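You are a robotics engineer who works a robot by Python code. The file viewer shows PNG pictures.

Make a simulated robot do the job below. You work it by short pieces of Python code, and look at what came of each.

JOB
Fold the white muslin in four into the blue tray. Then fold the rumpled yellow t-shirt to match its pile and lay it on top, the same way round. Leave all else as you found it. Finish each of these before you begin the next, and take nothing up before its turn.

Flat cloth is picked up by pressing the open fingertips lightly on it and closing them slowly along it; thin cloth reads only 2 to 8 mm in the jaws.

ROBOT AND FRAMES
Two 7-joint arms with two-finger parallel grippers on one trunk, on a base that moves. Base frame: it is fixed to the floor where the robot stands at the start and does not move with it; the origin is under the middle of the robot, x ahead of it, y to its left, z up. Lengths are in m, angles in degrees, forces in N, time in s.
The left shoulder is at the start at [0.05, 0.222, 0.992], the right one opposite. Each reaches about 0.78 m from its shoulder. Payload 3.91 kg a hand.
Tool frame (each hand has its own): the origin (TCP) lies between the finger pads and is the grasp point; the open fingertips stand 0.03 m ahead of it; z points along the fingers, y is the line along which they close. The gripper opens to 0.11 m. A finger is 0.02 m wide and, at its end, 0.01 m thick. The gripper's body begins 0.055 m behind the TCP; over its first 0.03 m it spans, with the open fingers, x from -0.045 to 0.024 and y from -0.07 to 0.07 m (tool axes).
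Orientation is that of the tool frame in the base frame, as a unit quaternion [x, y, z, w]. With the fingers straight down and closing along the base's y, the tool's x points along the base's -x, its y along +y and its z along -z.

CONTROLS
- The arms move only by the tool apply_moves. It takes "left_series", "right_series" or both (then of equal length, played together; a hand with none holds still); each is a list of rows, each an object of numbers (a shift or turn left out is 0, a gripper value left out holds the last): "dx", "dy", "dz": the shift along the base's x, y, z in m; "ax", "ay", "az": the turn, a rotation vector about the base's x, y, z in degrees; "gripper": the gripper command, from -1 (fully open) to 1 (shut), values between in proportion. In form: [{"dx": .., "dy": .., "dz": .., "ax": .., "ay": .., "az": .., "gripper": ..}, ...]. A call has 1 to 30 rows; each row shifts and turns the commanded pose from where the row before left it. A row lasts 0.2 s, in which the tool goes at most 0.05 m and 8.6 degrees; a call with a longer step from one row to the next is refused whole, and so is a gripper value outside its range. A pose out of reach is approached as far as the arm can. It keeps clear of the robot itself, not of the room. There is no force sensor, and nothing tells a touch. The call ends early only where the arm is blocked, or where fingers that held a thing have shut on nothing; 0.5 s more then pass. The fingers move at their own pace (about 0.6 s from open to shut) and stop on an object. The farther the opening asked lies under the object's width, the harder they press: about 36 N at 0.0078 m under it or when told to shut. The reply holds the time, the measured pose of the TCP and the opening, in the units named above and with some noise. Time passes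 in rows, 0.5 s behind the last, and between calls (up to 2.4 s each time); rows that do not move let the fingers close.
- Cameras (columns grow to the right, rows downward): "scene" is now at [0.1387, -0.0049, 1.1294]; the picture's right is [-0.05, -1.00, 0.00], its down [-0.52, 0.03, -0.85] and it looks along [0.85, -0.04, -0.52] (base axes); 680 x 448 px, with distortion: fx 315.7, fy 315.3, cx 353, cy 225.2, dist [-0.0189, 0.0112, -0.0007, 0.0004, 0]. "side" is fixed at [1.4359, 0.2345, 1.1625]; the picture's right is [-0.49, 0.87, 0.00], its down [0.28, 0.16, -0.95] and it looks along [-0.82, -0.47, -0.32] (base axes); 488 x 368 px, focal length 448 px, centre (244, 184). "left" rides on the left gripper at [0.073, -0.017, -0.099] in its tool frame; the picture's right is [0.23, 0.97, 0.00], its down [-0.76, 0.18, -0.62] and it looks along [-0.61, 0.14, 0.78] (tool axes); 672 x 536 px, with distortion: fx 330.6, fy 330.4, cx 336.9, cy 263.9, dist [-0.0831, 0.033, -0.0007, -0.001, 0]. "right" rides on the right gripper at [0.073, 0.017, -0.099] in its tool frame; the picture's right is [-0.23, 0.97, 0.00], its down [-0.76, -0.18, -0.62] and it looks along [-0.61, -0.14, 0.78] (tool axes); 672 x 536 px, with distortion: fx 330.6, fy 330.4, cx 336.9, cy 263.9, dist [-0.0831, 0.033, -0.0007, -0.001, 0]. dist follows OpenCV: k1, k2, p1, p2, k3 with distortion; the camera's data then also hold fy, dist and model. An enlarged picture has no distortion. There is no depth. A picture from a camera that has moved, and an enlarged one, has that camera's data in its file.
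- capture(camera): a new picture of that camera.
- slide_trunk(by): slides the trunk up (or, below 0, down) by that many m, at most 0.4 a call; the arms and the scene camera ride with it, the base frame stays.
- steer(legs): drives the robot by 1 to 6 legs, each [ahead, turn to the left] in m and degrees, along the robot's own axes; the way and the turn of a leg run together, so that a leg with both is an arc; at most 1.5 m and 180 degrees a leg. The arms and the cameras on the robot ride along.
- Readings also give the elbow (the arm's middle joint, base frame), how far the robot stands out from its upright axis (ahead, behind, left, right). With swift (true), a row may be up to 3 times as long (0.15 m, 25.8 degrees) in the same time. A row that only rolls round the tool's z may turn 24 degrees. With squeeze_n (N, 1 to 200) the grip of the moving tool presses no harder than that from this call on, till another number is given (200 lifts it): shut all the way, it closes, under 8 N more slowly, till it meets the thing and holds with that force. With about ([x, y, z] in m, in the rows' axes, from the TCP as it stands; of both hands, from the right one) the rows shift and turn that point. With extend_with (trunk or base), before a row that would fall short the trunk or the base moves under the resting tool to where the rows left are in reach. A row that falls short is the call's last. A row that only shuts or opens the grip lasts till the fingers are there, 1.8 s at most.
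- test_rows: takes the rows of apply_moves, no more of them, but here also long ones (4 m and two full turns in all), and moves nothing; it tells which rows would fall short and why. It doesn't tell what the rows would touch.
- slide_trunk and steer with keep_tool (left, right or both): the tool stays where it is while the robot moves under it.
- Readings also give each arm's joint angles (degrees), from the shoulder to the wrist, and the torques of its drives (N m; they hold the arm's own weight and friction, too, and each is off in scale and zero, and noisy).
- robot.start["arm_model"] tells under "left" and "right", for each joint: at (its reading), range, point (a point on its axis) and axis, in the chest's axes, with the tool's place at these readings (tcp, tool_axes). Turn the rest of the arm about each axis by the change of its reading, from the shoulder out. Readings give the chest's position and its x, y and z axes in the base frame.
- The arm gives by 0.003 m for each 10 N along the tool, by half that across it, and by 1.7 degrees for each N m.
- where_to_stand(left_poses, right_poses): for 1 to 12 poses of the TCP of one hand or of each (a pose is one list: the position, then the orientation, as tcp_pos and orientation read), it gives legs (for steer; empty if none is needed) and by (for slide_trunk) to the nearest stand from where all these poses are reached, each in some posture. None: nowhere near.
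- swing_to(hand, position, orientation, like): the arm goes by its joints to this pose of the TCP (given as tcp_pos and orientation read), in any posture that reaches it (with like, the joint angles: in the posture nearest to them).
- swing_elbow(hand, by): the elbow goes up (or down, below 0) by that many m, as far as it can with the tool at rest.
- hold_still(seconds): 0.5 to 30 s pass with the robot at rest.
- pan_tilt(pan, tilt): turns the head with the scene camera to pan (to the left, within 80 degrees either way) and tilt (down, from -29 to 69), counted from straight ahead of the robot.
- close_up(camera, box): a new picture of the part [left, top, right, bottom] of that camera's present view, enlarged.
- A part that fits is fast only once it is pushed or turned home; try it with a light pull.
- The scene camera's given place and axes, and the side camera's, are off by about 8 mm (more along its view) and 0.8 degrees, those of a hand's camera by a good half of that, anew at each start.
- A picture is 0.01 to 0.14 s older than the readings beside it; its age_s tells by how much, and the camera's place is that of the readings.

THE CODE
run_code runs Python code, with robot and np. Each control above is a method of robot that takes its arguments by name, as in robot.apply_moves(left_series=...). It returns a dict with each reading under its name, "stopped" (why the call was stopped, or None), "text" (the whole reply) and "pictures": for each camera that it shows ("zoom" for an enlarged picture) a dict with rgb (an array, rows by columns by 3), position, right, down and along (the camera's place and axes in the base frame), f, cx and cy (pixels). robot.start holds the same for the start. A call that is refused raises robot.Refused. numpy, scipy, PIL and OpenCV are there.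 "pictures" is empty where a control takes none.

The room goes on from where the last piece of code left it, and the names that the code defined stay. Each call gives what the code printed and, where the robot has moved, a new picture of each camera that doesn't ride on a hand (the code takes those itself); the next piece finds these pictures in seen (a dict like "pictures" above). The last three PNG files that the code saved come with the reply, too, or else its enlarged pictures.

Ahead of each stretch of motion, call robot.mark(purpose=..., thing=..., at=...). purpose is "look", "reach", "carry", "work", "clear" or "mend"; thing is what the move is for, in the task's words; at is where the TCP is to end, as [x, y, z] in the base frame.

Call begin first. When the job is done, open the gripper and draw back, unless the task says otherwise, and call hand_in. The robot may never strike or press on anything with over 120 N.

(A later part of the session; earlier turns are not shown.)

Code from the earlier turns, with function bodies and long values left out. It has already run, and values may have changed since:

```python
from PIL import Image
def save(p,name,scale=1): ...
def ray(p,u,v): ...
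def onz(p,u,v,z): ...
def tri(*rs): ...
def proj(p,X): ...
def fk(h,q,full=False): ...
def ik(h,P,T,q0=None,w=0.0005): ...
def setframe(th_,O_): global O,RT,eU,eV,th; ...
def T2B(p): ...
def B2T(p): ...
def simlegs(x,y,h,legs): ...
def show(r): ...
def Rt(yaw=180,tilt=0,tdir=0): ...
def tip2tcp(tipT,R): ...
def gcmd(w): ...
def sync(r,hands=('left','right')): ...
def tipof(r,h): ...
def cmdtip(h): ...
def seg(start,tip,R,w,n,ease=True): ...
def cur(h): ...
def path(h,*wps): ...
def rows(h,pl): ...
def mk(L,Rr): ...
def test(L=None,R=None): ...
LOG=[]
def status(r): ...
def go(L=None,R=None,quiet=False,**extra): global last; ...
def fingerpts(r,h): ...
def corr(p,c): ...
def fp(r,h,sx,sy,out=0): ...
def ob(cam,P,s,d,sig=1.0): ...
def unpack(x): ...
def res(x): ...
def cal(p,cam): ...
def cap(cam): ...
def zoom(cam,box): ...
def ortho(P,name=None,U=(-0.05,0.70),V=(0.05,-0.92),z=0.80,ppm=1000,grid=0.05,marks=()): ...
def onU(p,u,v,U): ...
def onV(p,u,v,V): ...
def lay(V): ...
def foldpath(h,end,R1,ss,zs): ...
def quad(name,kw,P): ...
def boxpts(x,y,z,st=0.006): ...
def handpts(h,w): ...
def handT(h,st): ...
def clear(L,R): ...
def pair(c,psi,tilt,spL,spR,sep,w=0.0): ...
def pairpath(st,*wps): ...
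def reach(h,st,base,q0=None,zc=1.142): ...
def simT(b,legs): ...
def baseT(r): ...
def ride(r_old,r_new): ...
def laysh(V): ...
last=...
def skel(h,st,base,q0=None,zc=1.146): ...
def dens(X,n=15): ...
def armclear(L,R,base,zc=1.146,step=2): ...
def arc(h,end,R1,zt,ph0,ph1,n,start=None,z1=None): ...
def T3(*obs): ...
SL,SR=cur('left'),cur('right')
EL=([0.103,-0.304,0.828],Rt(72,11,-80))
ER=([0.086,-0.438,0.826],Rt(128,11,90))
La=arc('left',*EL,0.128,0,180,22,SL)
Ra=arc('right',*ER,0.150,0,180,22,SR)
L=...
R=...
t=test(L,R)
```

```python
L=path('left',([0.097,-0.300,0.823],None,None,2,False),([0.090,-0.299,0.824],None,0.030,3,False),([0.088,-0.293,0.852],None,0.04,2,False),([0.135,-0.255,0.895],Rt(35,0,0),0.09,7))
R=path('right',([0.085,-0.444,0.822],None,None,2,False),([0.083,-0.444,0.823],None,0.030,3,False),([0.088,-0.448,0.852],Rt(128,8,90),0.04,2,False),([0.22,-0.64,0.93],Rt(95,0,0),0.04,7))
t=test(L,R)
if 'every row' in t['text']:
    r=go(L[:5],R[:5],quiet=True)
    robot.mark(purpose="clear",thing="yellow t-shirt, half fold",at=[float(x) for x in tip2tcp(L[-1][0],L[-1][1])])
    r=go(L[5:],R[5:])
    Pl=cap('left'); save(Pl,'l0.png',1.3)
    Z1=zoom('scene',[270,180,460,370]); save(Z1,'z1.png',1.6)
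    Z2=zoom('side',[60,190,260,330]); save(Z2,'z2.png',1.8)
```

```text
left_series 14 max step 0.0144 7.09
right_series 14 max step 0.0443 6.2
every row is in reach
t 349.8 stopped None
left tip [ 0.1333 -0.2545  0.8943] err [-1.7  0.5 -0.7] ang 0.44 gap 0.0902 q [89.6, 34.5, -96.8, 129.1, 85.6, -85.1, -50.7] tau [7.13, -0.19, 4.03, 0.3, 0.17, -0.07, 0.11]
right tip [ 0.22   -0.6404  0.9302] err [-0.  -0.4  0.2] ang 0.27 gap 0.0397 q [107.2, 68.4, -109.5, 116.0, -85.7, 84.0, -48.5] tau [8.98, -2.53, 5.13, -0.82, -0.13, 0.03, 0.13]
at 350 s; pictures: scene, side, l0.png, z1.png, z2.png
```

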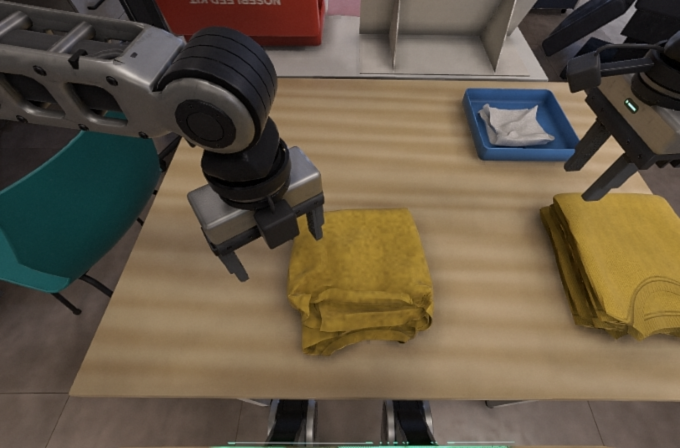

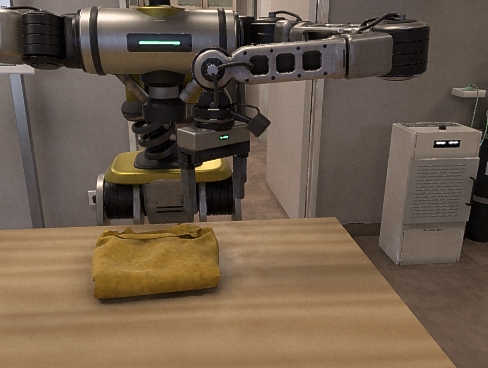

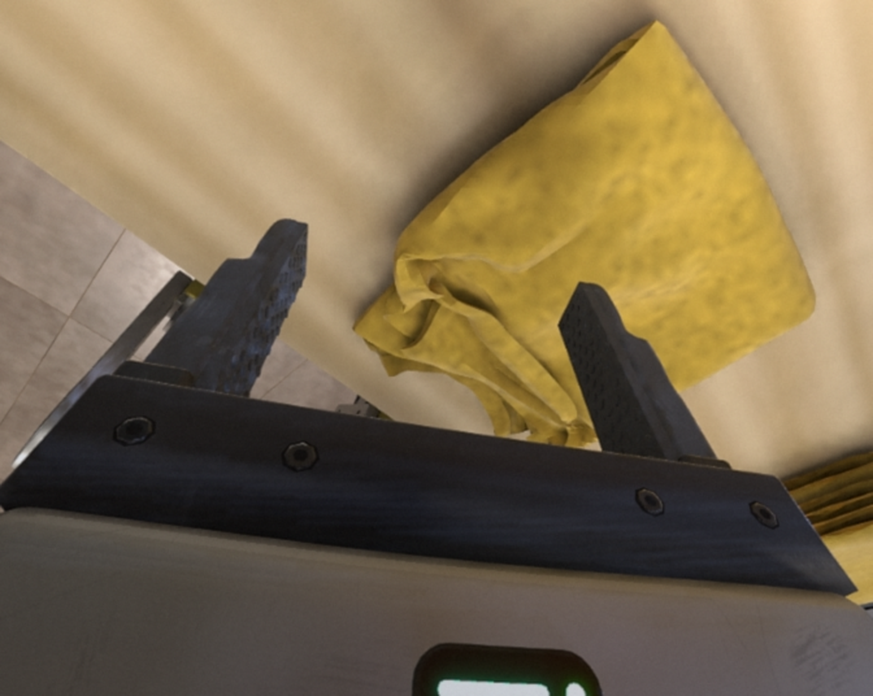

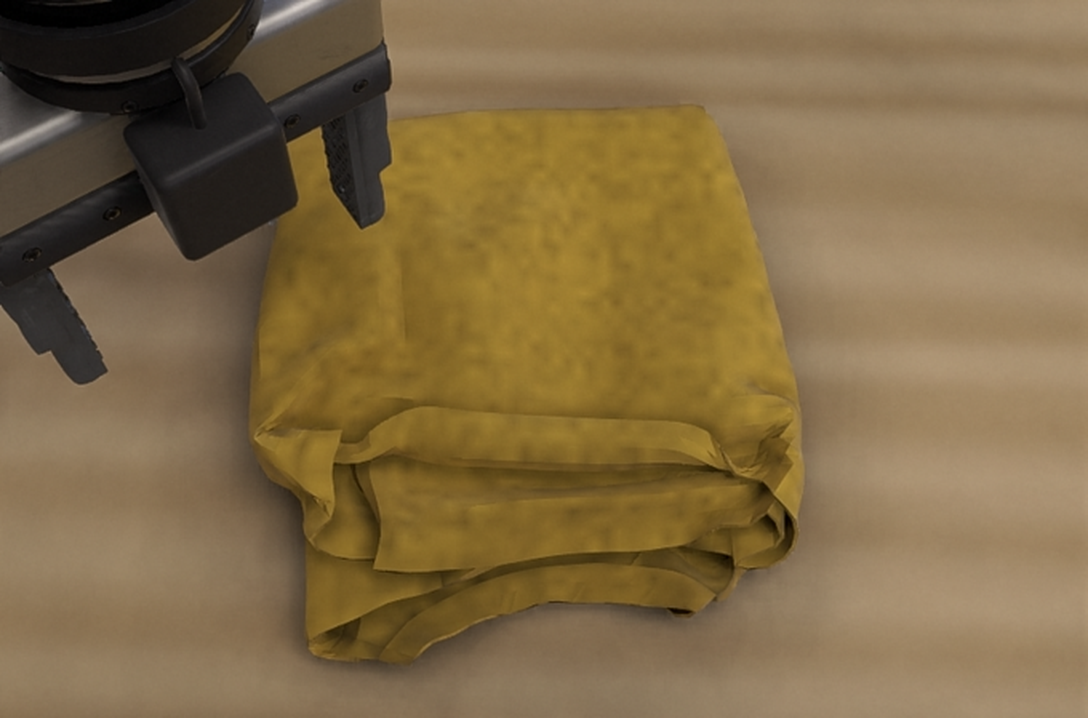

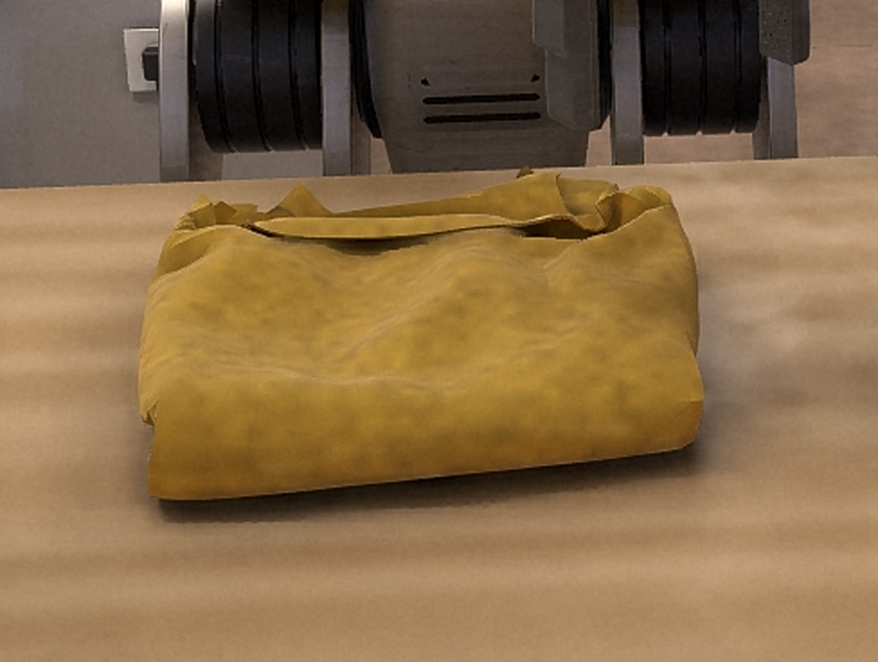

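```python
print('far-left top',T3((Pl,657,22,1.3),(Z2,703,400,1.8)))
print('far-right top',T3((Z1,703,107,1.6),(Z2,152,420,1.8)), T3((Z1,703,107,1.6),(Pl,815,305,1.3)))
print('near-left',T3((Z1,309,650,1.6),(Pl,355,327,1.3)))
print('collarL',T3((Z1,400,662,1.6),(Pl,390,375,1.3)))
print('hem-left',T3((Z1,255,435,1.6),(Pl,400,255,1.3)))
kw=dict(U=(-0.02,0.32),V=(-0.19,-0.53),ppm=1500,grid=0.05)
Image.fromarray(np.hstack([ortho(Z1,None,z=0.825,**kw),ortho(Pl,None,z=0.825,**kw)])).save('q.png')
```

```text
far-left top (array([ 0.2425, -0.2557,  0.8219]), array([0.0002, 0.0002]))
far-right top (array([ 0.2517, -0.4333,  0.8302]), array([0.0009, 0.0009])) (array([ 0.2533, -0.4329,  0.827 ]), array([0.0005, 0.0005]))
near-left (array([ 0.0355, -0.2805,  0.8045]), array([0.0005, 0.0005]))
collarL (array([ 0.0305, -0.3146,  0.8168]), array([0.0025, 0.0025]))
hem-left (array([ 0.1028, -0.2575,  0.8305]), array([0.0002, 0.0002]))
at 350 s; pictures: q.png
```

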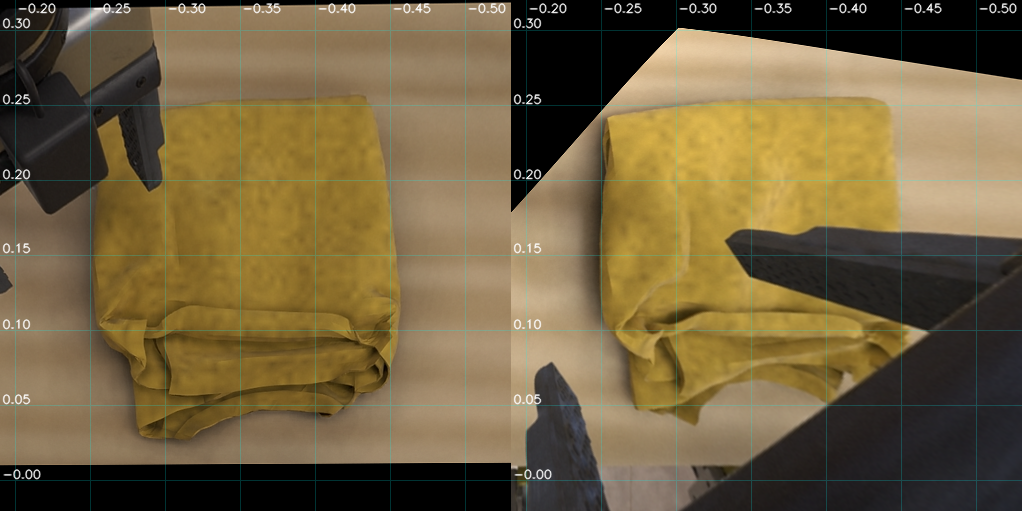

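```python
C0=np.array([0.152,-0.352]);C1=np.array([0.245,-0.445])
robot.mark(purpose="reach",thing="yellow t-shirt, folded",at=[float(x) for x in tip2tcp(np.array([*C0,0.81]),Rt(4,0,0))])
L=path('left',([C0[0],C0[1]+0.006,0.862],Rt(6,0,0),0.104,4,False),([*C0,0.835],Rt(4,0,0),0.104,2,False),([*C0,0.8095],None,None,3))
def turnrows(z,s0,s1,n):
    return [(np.r_[C0+(C1-C0)*s,z],Rt(4+176*s,0,0),0.104) for s in np.linspace(s0,s1,n+1)[1:]]
T=turnrows(0.8095,0,1,21)
print(clear(L+T,None))
t=test((L+T)[:30],None)
if 'every row' in t['text']:
    r=go(L,None)
    Pl=cap('left'); save(Pl,'l0.png',1.3)
    Z2=zoom('side',[60,190,260,330]); save(Z2,'z2.png',1.8)
```

```text
[208 189 169 147 146 143 143 143 143 138 132 127 122 116 111 106 101  96
  91  87  82  77  72  68  63  58  54  49  44  40]
left_series 30 max step 0.0246 8.38
every row is in reach
t 352.1 stopped None
left tip [ 0.1504 -0.3525  0.8104] err [-1.6 -0.5  0.9] ang 0.16 gap 0.104 q [80.6, 13.2, -103.9, 108.9, 75.9, -77.9, -77.9] tau [6.71, -0.11, 3.93, 0.77, 0.07, 0.15, 0.07]
right tip [ 0.2204 -0.6404  0.9299] err [ 0.4 -0.4 -0.1] ang 0.33 gap 0.0397 q [107.1, 68.3, -109.6, 116.0, -86.0, 83.9, -48.5] tau [8.53, -2.41, 5.22, -0.51, -0.08, -0.12, 0.12]
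at 352 s; pictures: scene, side, l0.png, z2.png
```

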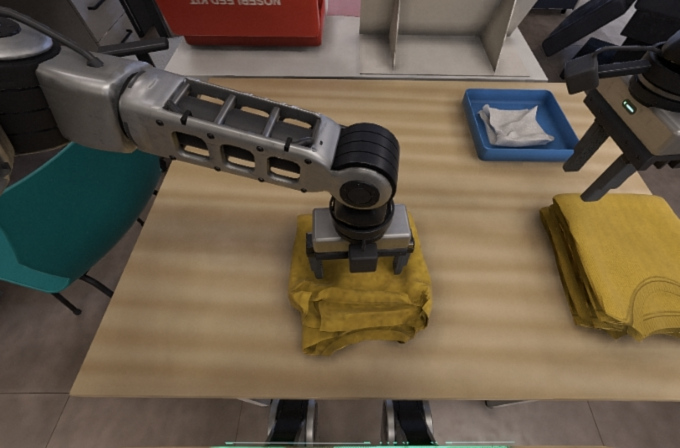

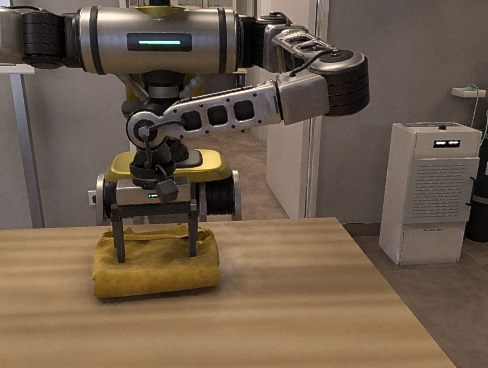

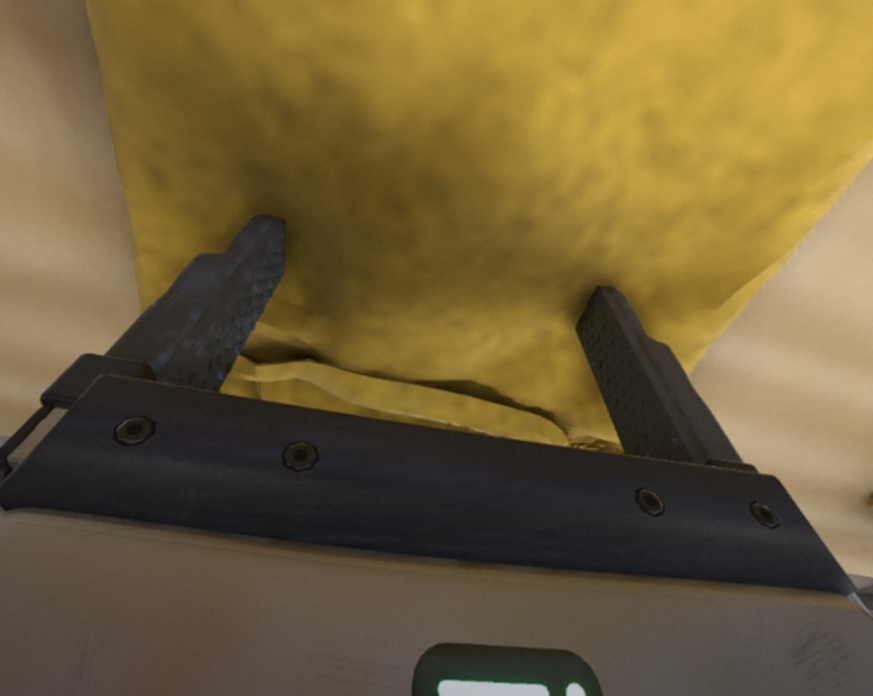

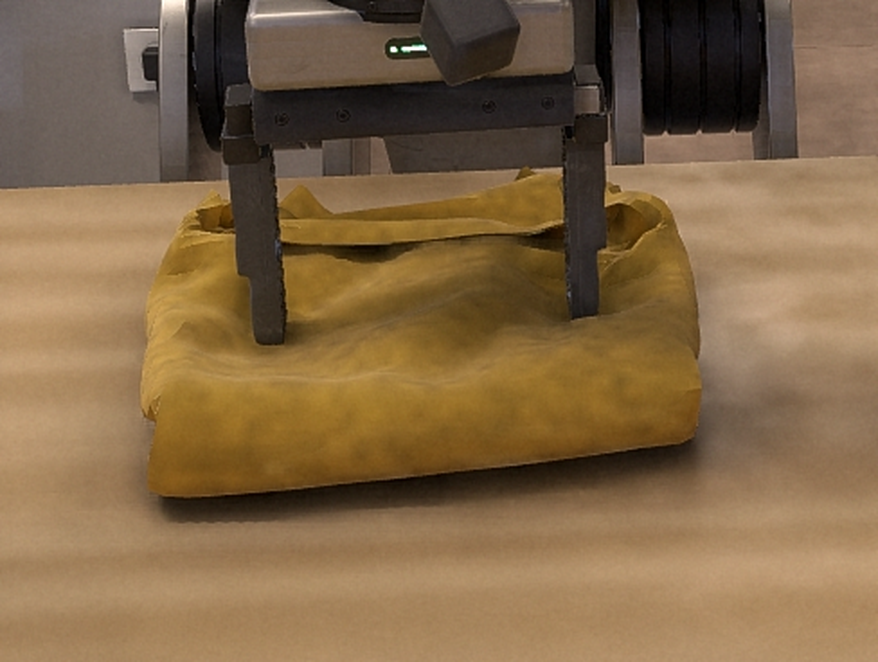

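```python
robot.mark(purpose="work",thing="yellow t-shirt, turn it round",at=[float(x) for x in tip2tcp(np.array([*C1,0.808]),Rt(180,0,0))])
T=turnrows(0.808,0,1,22)
L=path('left',([*C0,0.808],None,None,1,False))+T[:5]
r=go(L,None)
Pl=cap('left'); save(Pl,'l0.png',1.3)
Z1=zoom('scene',[260,170,480,380]); save(Z1,'z1.png',1.6)
Z2=zoom('side',[40,190,260,340]); save(Z2,'z2.png',1.8)
```

```text
t 354.0 stopped None
left tip [ 0.1712 -0.3734  0.8093] err [-1.9 -0.2  1.3] ang 0.43 gap 0.1043 q [78.3, 9.7, -100.5, 101.6, 76.1, -80.5, -42.5] tau [6.58, 0.05, 3.71, 0.62, -0.02, 0.18, 0.3]
right tip [ 0.2201 -0.6399  0.9299] err [ 0.1  0.1 -0.1] ang 0.27 gap 0.0397 q [107.3, 68.3, -109.4, 116.1, -85.8, 84.1, -48.4] tau [9.25, -1.75, 5.57, -0.24, -0.05, -0.04, 0.17]
at 357 s; pictures: scene, side, l0.png, z1.png, z2.png
```

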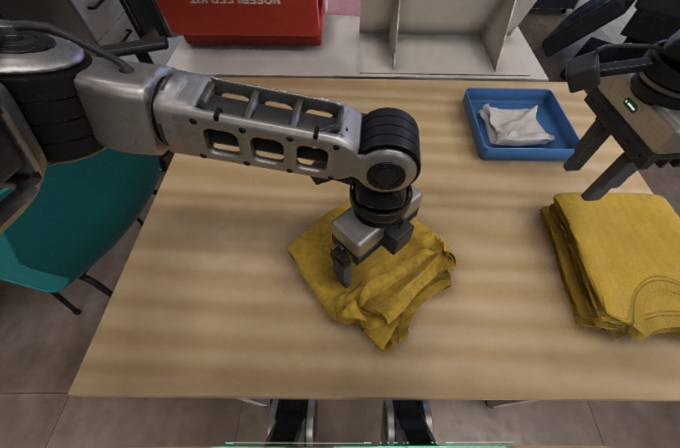

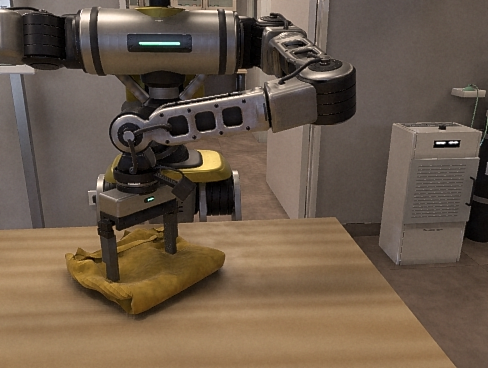

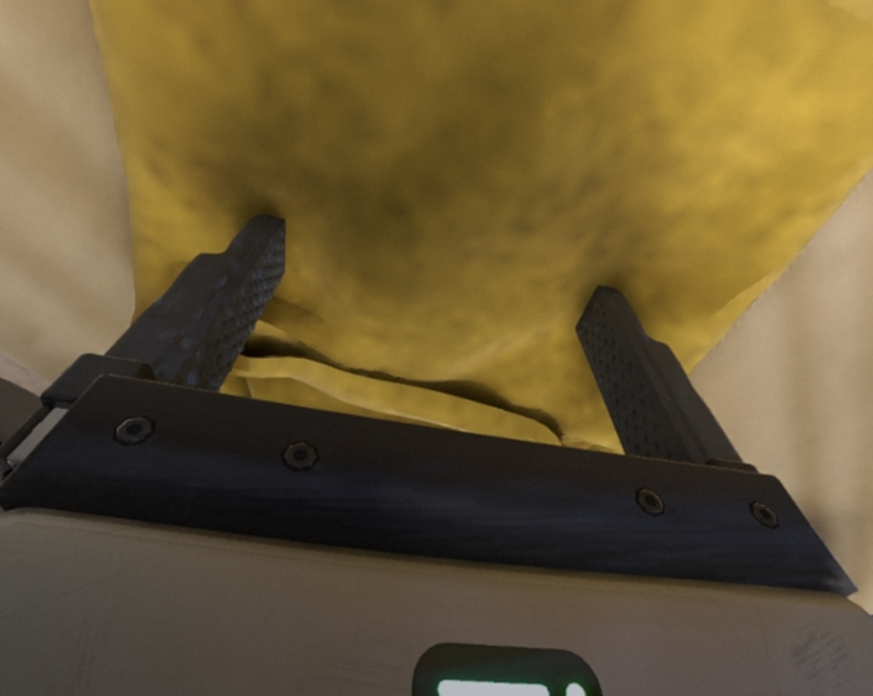

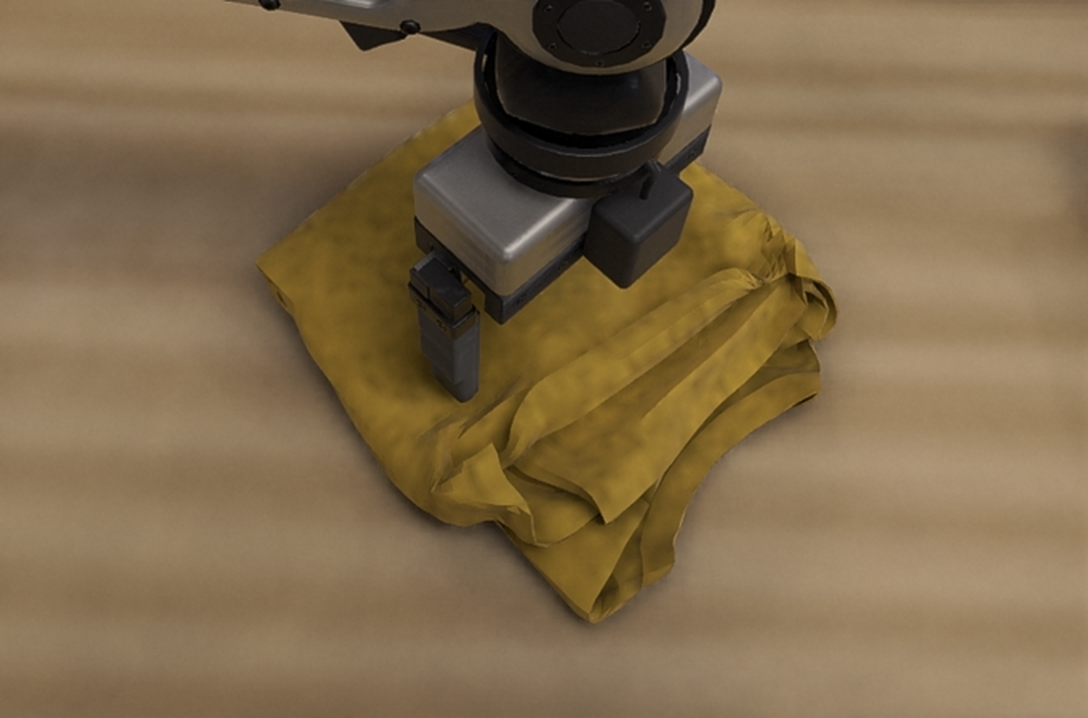

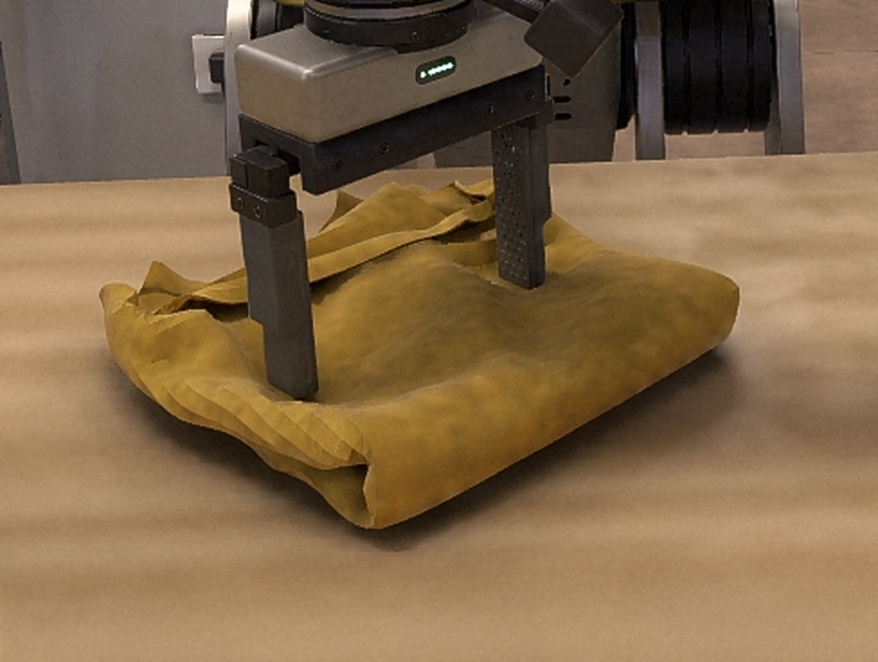

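```python
def poses(U,V,z,tl=0,sp=10,sep=0.14):
    # fingers lean toward +U by tl, splayed sp
    out=[]
    for s in (1,-1):
        v=np.array([tl,-s*sp],float)
        out.append((np.array([U,V+s*sep/2,z]),Rt(90,np.linalg.norm(v),np.degrees(np.arctan2(v[1],v[0]))),0.0))
    return out
key=[(0.16,-0.445,0.805,8),(0.27,-0.445,0.99,0),(0.30,-0.46,1.05,0),(0.20,-0.62,1.08,0),(0.09,-0.752,1.07,0),(0.10,-0.752,1.04,0),(0.18,-0.752,0.97,-10),(0.25,-0.752,0.87,-20)]
for base,zc in (((-0.17,-0.575,0),1.146),((-0.21,-0.575,0),1.146),((-0.21,-0.575,0),1.22),((-0.21,-0.555,0),1.20)):
    print(base,zc);ql=qr=None
    for k in key:
        l,r_=poses(*k)
        ql,e1,_=reach('left',l,base,ql,zc=zc);qr,e2,_=reach('right',r_,base,qr,zc=zc)
        print(k,ql.round(),round(e1,4),qr.round(),round(e2,4),clear([l],[r_]))
```

```text
(-0.17, -0.575, 0) 1.146
(0.16, -0.445, 0.805, 8) [  74.   66. -102.  131.   63.  -62.  -20.] 0.0 [  90.    6. -115.  109. -111.   59.   21.] 0.0 [35]
(0.27, -0.445, 0.99, 0) [ 94.  53. -84. 103. 101. -91. -38.] 0.0 [100.   9. -91.  83. -78.  82. -16.] 0.0 [35]
(0.3, -0.46, 1.05, 0) [100.  45. -82.  92. 105. -97. -40.] 0.0 [104.   8. -87.  73. -74.  89. -23.] 0.0 [35]
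(0.2, -0.62, 1.08, 0) [107.  27. -80. 105. 111. -92.  -8.] 0.0 [111.  44. -84. 112. -65.  93. -18.] 0.0 [35]
(0.09, -0.752, 1.07, 0) [115.   2. -82. 106. 113. -81.  16.] 0.0 [114.  79. -80. 135. -57. 101. -27.] 0.0 [35]
(0.1, -0.752, 1.04, 0) [112.   2. -86. 107. 110. -79.  15.] 0.0 [110.  81. -83. 137. -63.  97. -30.] 0.0 [35]
(0.18, -0.752, 0.97, -10) [ 98.   3. -91.  88. 108. -80.  -6.] 0.0 [ 98.  67. -92. 116. -71.  92. -40.] 0.0 [34]
(0.25, -0.752, 0.87, -20) [ 83.  -6. -95.  55. 109. -84. -31.] 0.0 [ 86.  50. -97.  86. -72.  90. -55.] 0.0 [33]
(-0.21, -0.575, 0) 1.146
(0.16, -0.445, 0.805, 8) [  75.   62. -101.  123.   68.  -62.  -25.] 0.0 [  90.    7. -115.  102. -106.   57.   11.] 0.0 [35]
(0.27, -0.445, 0.99, 0) [ 94.  47. -85.  92. 100. -91. -44.] 0.0 [ 99.   6. -92.  72. -77.  83. -24.] 0.0 [35]
(0.3, -0.46, 1.05, 0) [100.  39. -83.  80. 103. -98. -47.] 0.0 [104.   4. -89.  60. -73.  90. -32.] 0.0 [35]
(0.2, -0.62, 1.08, 0) [106.  24. -81.  96. 109. -94. -15.] 0.0 [109.  40. -85. 103. -68.  94. -24.] 0.0 [35]
(0.09, -0.752, 1.07, 0) [112.   3. -83. 100. 111. -84.   9.] 0.0 [112.  74. -81. 128. -61. 101. -31.] 0.0 [35]
(0.1, -0.752, 1.04, 0) [109.   3. -86. 100. 108. -81.   8.] 0.0 [108.  75. -84. 129. -66.  96. -33.] 0.0 [35]
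(0.18, -0.752, 0.97, -10) [ 96.   1. -91.  79. 108. -83. -13.] 0.0 [ 97.  61. -92. 106. -71.  93. -44.] 0.0 [34]
(0.25, -0.752, 0.87, -20) [ 83. -14. -93.  35. 109. -89. -42.] 0.0 [ 85.  43. -96.  73. -72.  93. -61.] 0.0 [33]
(-0.21, -0.575, 0) 1.22
(0.16, -0.445, 0.805, 8) [  65.   58. -102.  114.   59.  -54.  -25.] 0.0 [  83.    3. -122.   94. -113.   50.   13.] 0.0 [35]
(0.27, -0.445, 0.99, 0) [ 85.  48. -85.  93.  93. -84. -45.] 0.0 [ 93.   6. -97.  73. -82.  76. -24.] 0.0 [35]
(0.3, -0.46, 1.05, 0) [ 91.  41. -83.  84.  97. -91. -47.] 0.0 [ 97.   5. -92.  65. -78.  83. -31.] 0.0 [35]
(0.2, -0.62, 1.08, 0) [ 95.  26. -82. 102.  99. -89. -13.] 0.0 [105.  42. -94. 109. -73.  84. -24.] 0.0 [35]
(0.09, -0.752, 1.07, 0) [ 99.   3. -85. 105.  98. -83.  13.] 0.0 [107.  79. -92. 134. -72.  90. -34.] 0.0 [35]
(0.1, -0.752, 1.04, 0) [ 96.   3. -88. 104.  94. -81.  11.] 0.0 [103.  78. -95. 133. -77.  85. -35.] 0.0 [35]
(0.18, -0.752, 0.97, -10) [ 85.   1. -91.  79.  97. -81. -14.] 0.0 [  93.   61. -100.  106.  -77.   82.  -47.] 0.0 [34]
(0.25, -0.752, 0.87, -20) [ 73. -21. -90.  18. 100. -86. -53.] 0.0 [  79.   39. -101.   67.  -73.   84.  -66.] 0.0 [33]
(-0.21, -0.555, 0) 1.2
(0.16, -0.445, 0.805, 8) [  67.   56. -101.  117.   60.  -58.  -21.] 0.0 [  85.    8. -120.  100. -113.   52.   12.] 0.0 [35]
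(0.27, -0.445, 0.99, 0) [ 86.  45. -84.  94.  94. -86. -42.] 0.0 [ 95.  10. -96.  76. -80.  77. -24.] 0.0 [35]
(0.3, -0.46, 1.05, 0) [ 93.  38. -81.  83.  98. -93. -44.] 0.0 [100.   9. -93.  67. -75.  84. -32.] 0.0 [35]
(0.2, -0.62, 1.08, 0) [ 98.  22. -81.  98. 101. -91. -12.] 0.0 [109.  45. -94. 108. -70.  85. -27.] 0.0 [35]
(0.09, -0.752, 1.07, 0) [104.  -1. -85. 100. 102. -82.  12.] 0.0 [112.  81. -93. 131. -69.  94. -38.] 0.0 [35]
(0.1, -0.752, 1.04, 0) [101.  -1. -89.  99.  99. -80.  10.] 0.0 [108.  81. -96. 131. -74.  89. -39.] 0.0 [35]
(0.18, -0.752, 0.97, -10) [ 89.  -3. -92.  75. 102. -80. -14.] 0.0 [  96.   63. -101.  105.  -75.   85.  -50.] 0.0 [34]
(0.25, -0.752, 0.87, -20) [ 75. -21. -90.  22. 101. -86. -49.] 0.0017 [  82.   42. -102.   68.  -71.   86.  -67.] 0.0 [33]
at 357 s; pictures: none, as the robot has not moved
```

```python
L=T[5:]
t=test(L,None)
if 'every row' in t['text']:
    r=go(L,None)
    Pl=cap('left'); save(Pl,'l0.png',1.3)
    Z2=zoom('side',[0,200,220,350]); save(Z2,'z2.png',1.8)
    Ps=cap('scene'); ortho(Ps,'o0.png',U=(0.05,0.45),V=(-0.28,-0.68),z=0.822,ppm=1700)
```

```text
left_series 17 max step 0.006 8.0
every row is in reach
t 364.5 stopped None
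left tip [ 0.2428 -0.445   0.8091] err [-2.2 -0.   1.1] ang 0.24 gap 0.104 q [69.8, -5.6, -87.1, 71.4, 69.4, -88.1, 76.3] tau [7.3, -1.48, 3.89, 1.03, 0.1, 0.26, 0.29]
right tip [ 0.2201 -0.64    0.9299] err [ 0.1  0.  -0.1] ang 0.33 gap 0.0397 q [107.2, 68.3, -109.5, 116.1, -85.9, 84.0, -48.4] tau [9.23, -2.25, 5.49, -0.52, 0.0, -0.05, 0.09]
at 366 s; pictures: scene, side, l0.png, z2.png, o0.png
```

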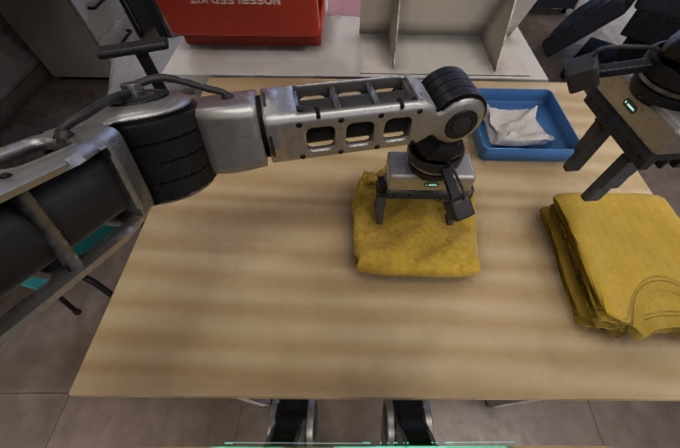

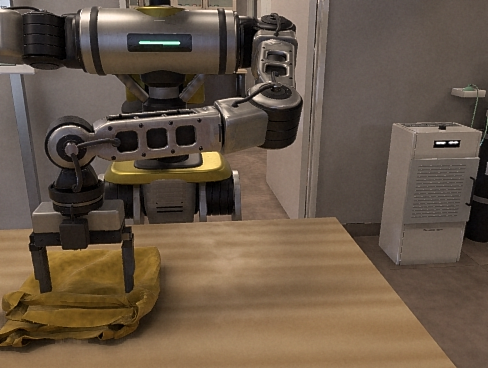

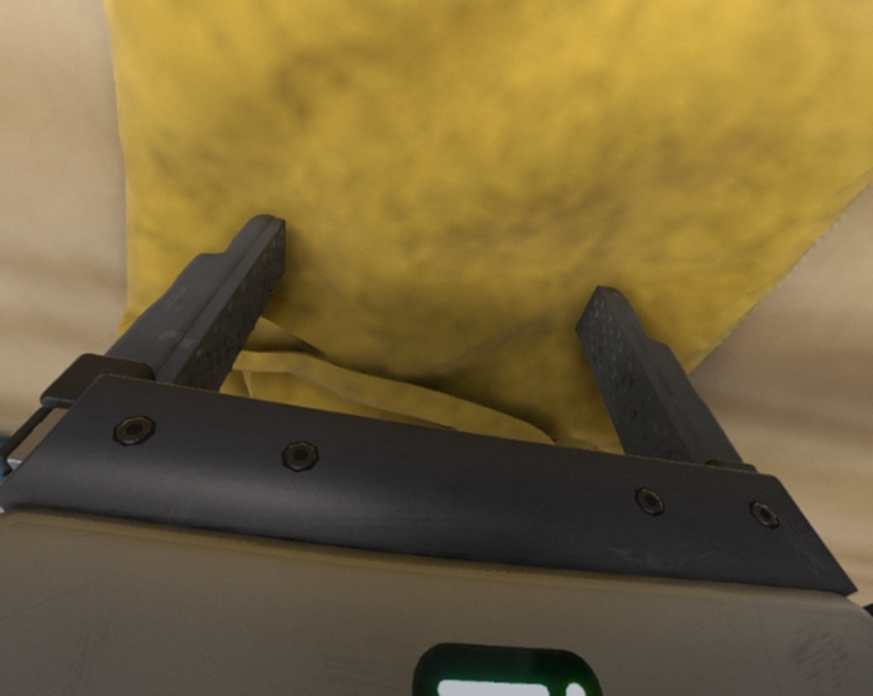

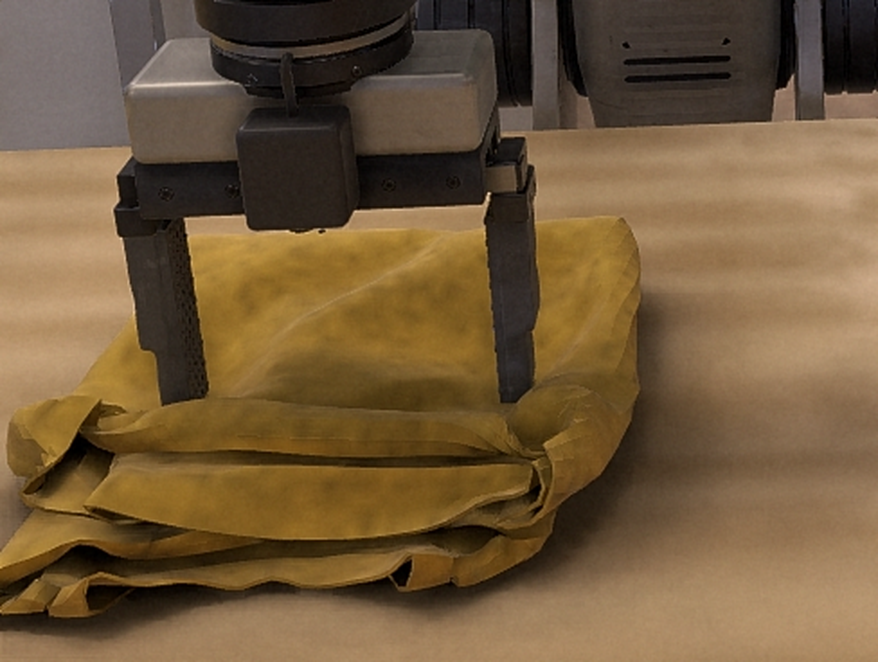

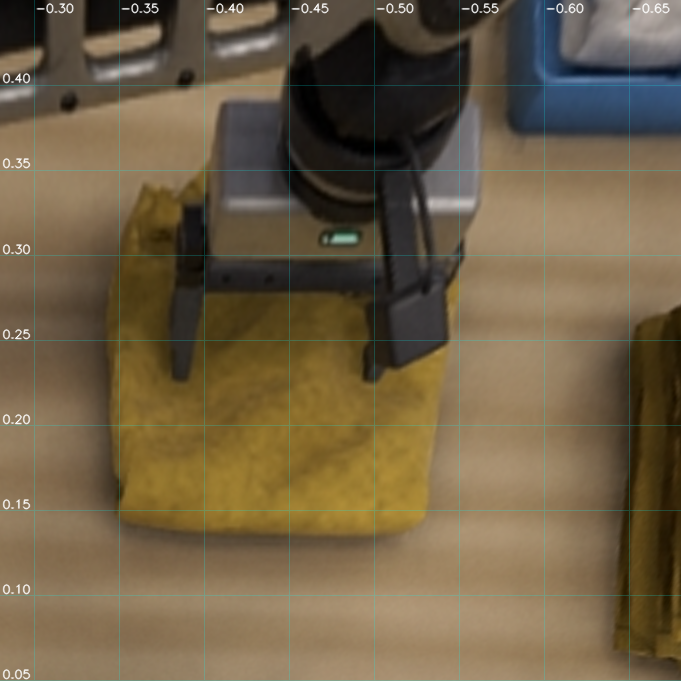

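```python
prev=None
for r_ in LOG:
    try: bb=baseT(r_)
    except Exception: continue
    if prev is None or np.abs(bb-prev)[:2].max()>0.01: print(r_['t'],bb,r_.get('stands out'),r_['chest position'][2])
    prev=bb
print(simT([-0.17,-0.39,5],[[-0.25,41],[0.02,-82],[0.222,36]]))
for legs in ([[-0.28,50],[0.05,-91],[0.235,40.5]],[[-0.30,52],[0.04,-93],[0.24,40.5]],[[-0.30,55],[0.03,-96],[0.24,40.5]]):
    print(legs,simT(baseT(last),legs))
Pr=cap('right'); save(Pr,'r0.png',1.3)
```

```text
18.2 [-0.1633 -0.3922  0.4   ] [0.36, 0.29, 0.58, 0.29] 1.1426
158.7 [-0.1626 -0.5599 -2.6   ] [0.71, 0.29, 0.29, 0.41] 1.1425
177.5 [-0.1677 -0.3464  0.5   ] [0.6, 0.29, 0.52, 0.41] 1.1446
[(np.float64(-0.391), np.float64(-0.495), np.float64(46.0)), (np.float64(-0.373), np.float64(-0.494), np.float64(-36.0)), (np.float64(-0.165), np.float64(-0.561), np.float64(-0.0))]
[[-0.28, 50], [0.05, -91], [0.235, 40.5]] [(np.float64(-0.412), np.float64(-0.463), np.float64(50.5)), (np.float64(-0.368), np.float64(-0.459), np.float64(-40.5)), (np.float64(-0.152), np.float64(-0.539), np.float64(0.0))]
[[-0.3, 52], [0.04, -93], [0.24, 40.5]] [(np.float64(-0.427), np.float64(-0.476), np.float64(52.5)), (np.float64(-0.392), np.float64(-0.472), np.float64(-40.5)), (np.float64(-0.171), np.float64(-0.553), np.float64(0.0))]
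[[-0.3, 55], [0.03, -96], [0.24, 40.5]] [(np.float64(-0.423), np.float64(-0.482), np.float64(55.5)), (np.float64(-0.396), np.float64(-0.478), np.float64(-40.5)), (np.float64(-0.176), np.float64(-0.56), np.float64(0.0))]
at 366 s; pictures: r0.png
```

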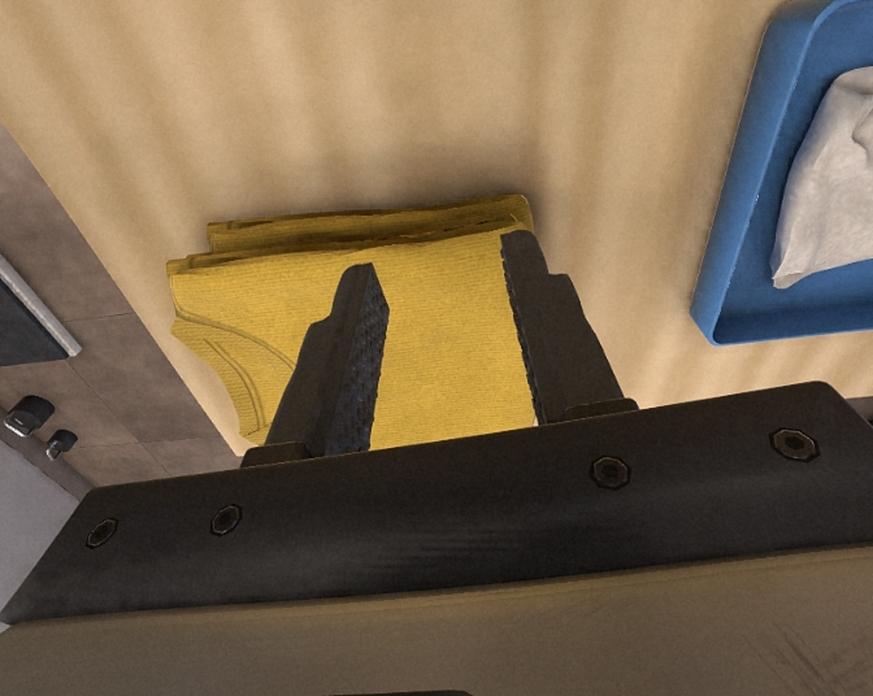

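```python
l,r_=poses(0.16,-0.245,0.905,0,10,0.14)
robot.mark(purpose="clear",thing="yellow t-shirt, folded",at=[float(x) for x in tip2tcp(l[0],l[1])])
L=path('left',([0.245,-0.443,0.85],None,None,2,False),([0.225,-0.37,0.90],Rt(150,3,-90),0.07,4,False),(l[0],l[1],0.055,10))
R=path('right',([0.215,-0.63,0.93],None,None,3,False),([0.20,-0.56,0.925],None,0.05,3,False),(r_[0],r_[1],0.055,10))
print(clear(L,R),armclear(L,R,baseT(last))[0])
t=test(L,R)
if 'every row' in t['text']:
    r=go(L,R); print(r['stands out'])
    Z1=zoom('scene',[330,140,680,370]); save(Z1,'z1.png',1.6)
```

```text
[35 33 51 48 37 30 31 32 34 37 37 36 35 35 35 35] [194, 208, 201, 194, 189, 181, 174, 169, 167]
left_series 16 max step 0.0266 7.68
right_series 16 max step 0.031 1.42
every row is in reach
t 370.0 stopped None
left tip [ 0.158  -0.1745  0.9054] err [-2.   0.5  0.4] ang 0.38 gap 0.0563 q [74.0, 59.9, -77.7, 131.5, 86.1, -84.8, -20.1] tau [5.74, 1.52, 4.71, 1.06, 0.38, 0.27, 0.17]
right tip [ 0.1604 -0.3142  0.9045] err [ 0.4  0.8 -0.5] ang 0.11 gap 0.0531 q [98.9, 16.9, -103.5, 114.4, -87.7, 66.8, 6.7] tau [11.07, 0.5, 5.55, -0.14, -0.12, -0.29, 0.1]
[0.39, 0.29, 0.53, 0.35]
at 370 s; pictures: scene, side, z1.png
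```

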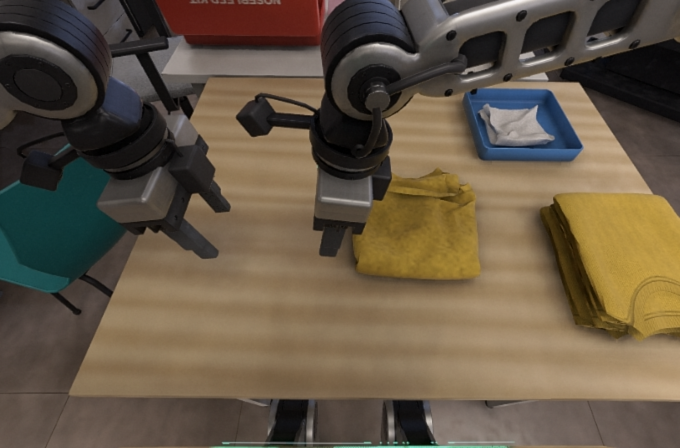

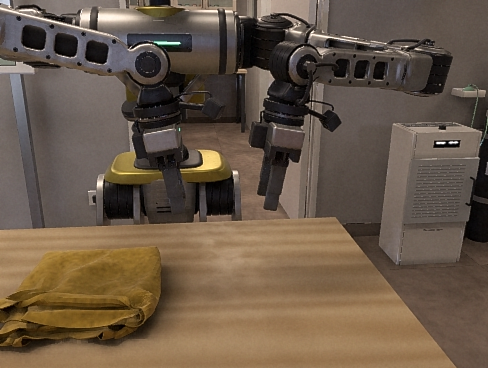

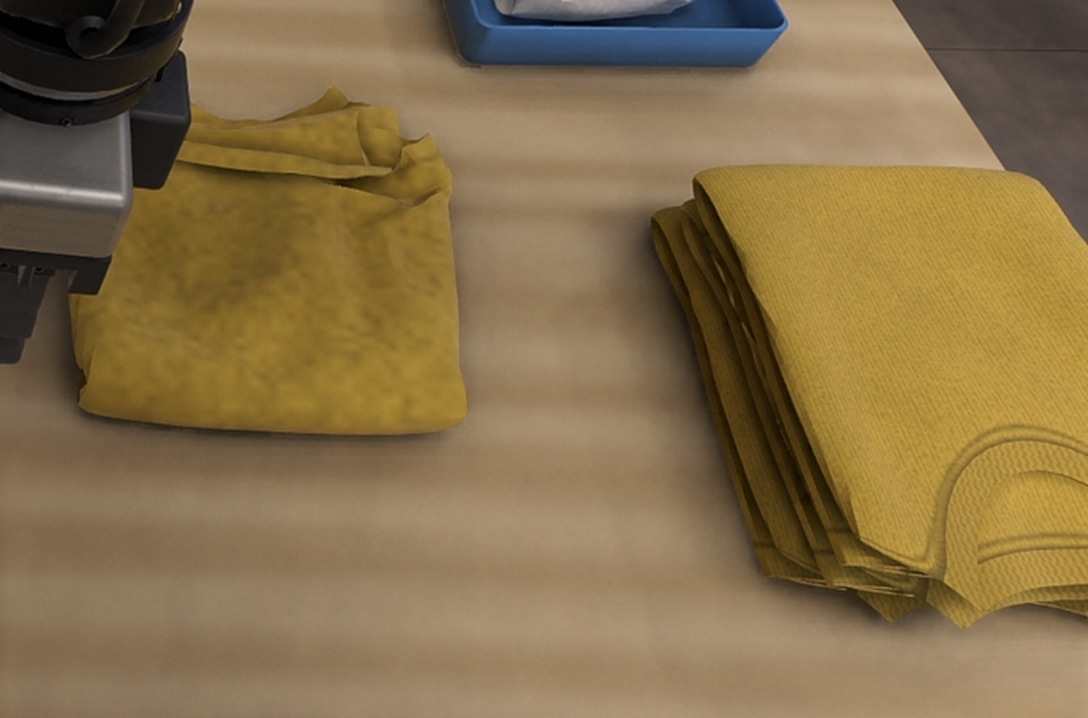

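```python
legs=[[-0.305,56],[0.028,-98],[0.245,41.5]]
print(simT(baseT(last),legs))
robot.mark(purpose="reach",thing="yellow t-shirt, fold edge",at=[float(x) for x in tip2tcp(np.array([0.16,-0.39,0.90]),Rt(90,0,0))])
r=robot.steer(legs=legs); last=r; sync(r); LOG.append(r)
print(r['stopped'],baseT(r)); status(r)
Pl=cap('left'); save(Pl,'l0.png',1.3)
Pr=cap('right'); save(Pr,'r0.png',1.3)
Ps=cap('scene'); ortho(Ps,'o0.png',U=(-0.03,0.62),V=(-0.28,-0.92),z=0.80,ppm=1400)
```

```text
[(np.float64(-0.425), np.float64(-0.486), np.float64(56.5)), (np.float64(-0.401), np.float64(-0.483), np.float64(-41.5)), (np.float64(-0.177), np.float64(-0.568), np.float64(0.0))]
None [-0.1844 -0.5678 -1.    ]
t 379.4 stopped None
left tip [ 0.147  -0.4104  0.9046] err [0. 0. 0.] ang 0.0 gap 0.0563 q [73.8, 59.8, -77.7, 131.4, 86.0, -84.7, -19.9] tau [5.88, 1.85, 4.4, 0.72, 0.3, 0.15, 0.19]
right tip [ 0.1464 -0.55    0.9046] err [0. 0. 0.] ang 0.0 gap 0.0531 q [98.9, 17.0, -103.4, 114.4, -87.7, 66.9, 6.6] tau [11.79, 0.63, 5.6, -0.36, -0.06, -0.2, 0.13]
at 379 s; pictures: scene, side, l0.png, r0.png, o0.png
```

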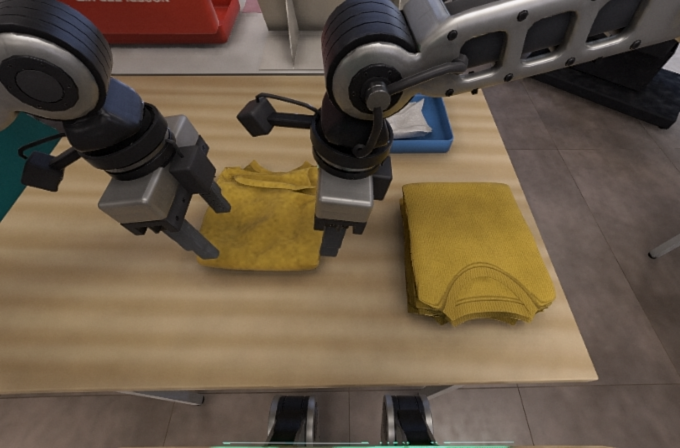

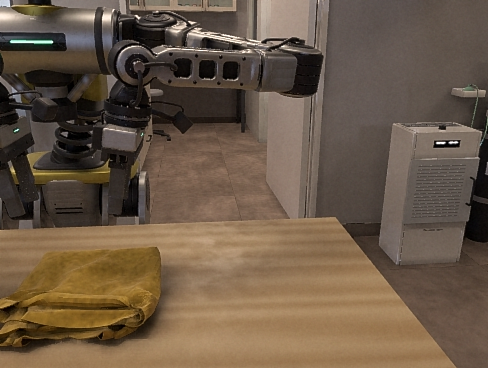

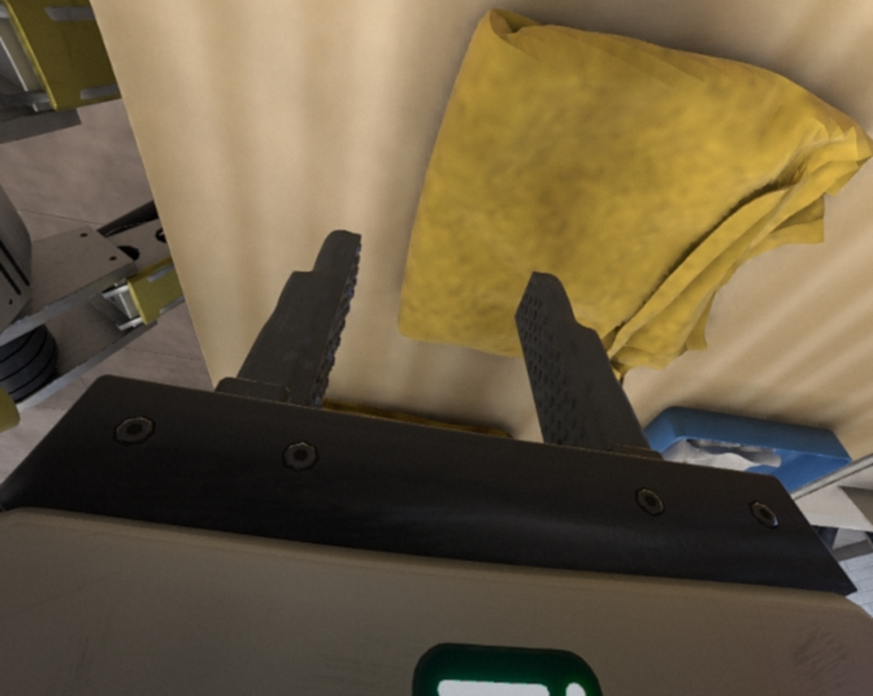

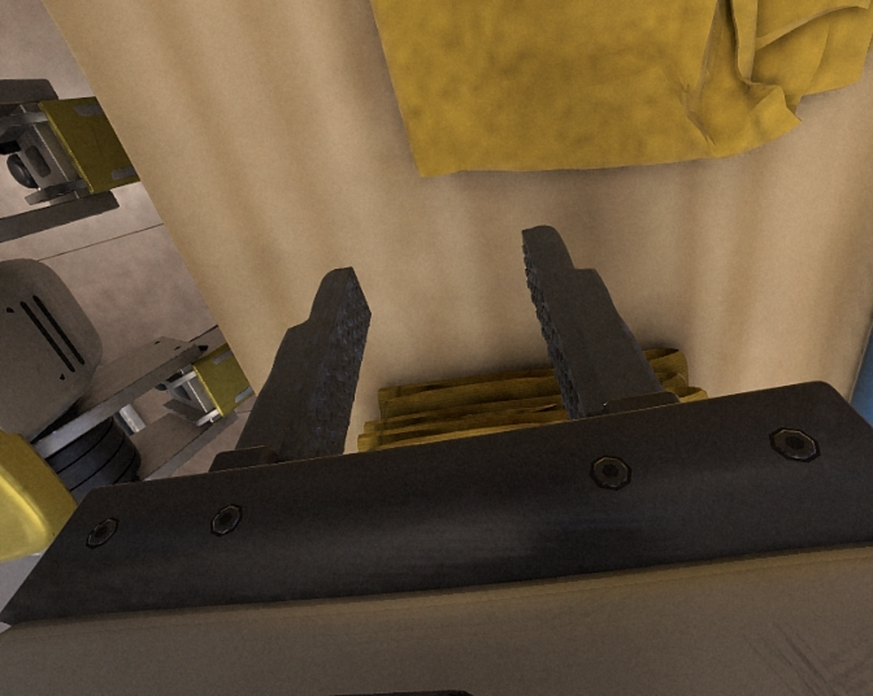

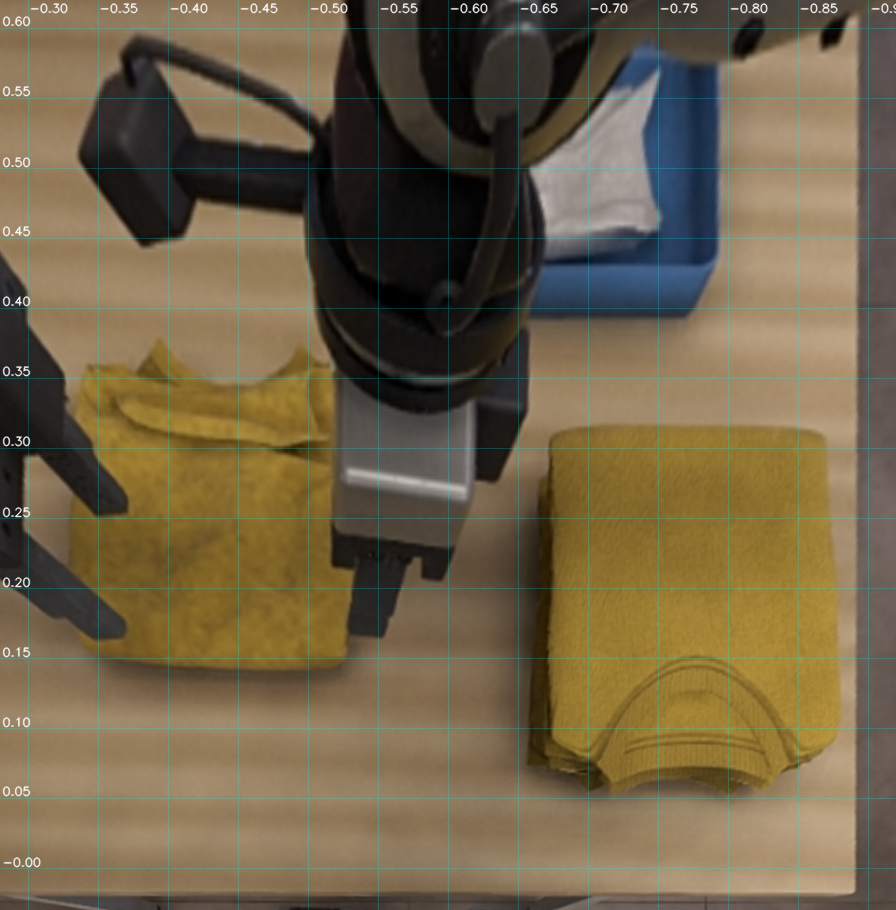

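```python
kw=dict(U=(0.10,0.40),V=(-0.31,-0.57),ppm=1700,grid=0.02,z=0.815)
Image.fromarray(np.hstack([ortho(Ps,None,**kw),ortho(Pl,None,**kw),ortho(Pr,None,**kw)])).save('q.png')
Zp=zoom('scene',[380,165,580,340])
ortho(Zp,'o0.png',U=(0.0,0.32),V=(-0.60,-0.90),z=0.853,ppm=2400,grid=0.02)
Z2=zoom('side',[0,225,180,365]); save(Z2,'z2.png',1.8)
print(T3((Pl,400,333,1.3),(Pr,420,176,1.3)))
```

```text
(array([ 0.1391, -0.5277,  0.8227]), array([0.0004, 0.0004]))
at 379 s; pictures: q.png, o0.png, z2.png
```

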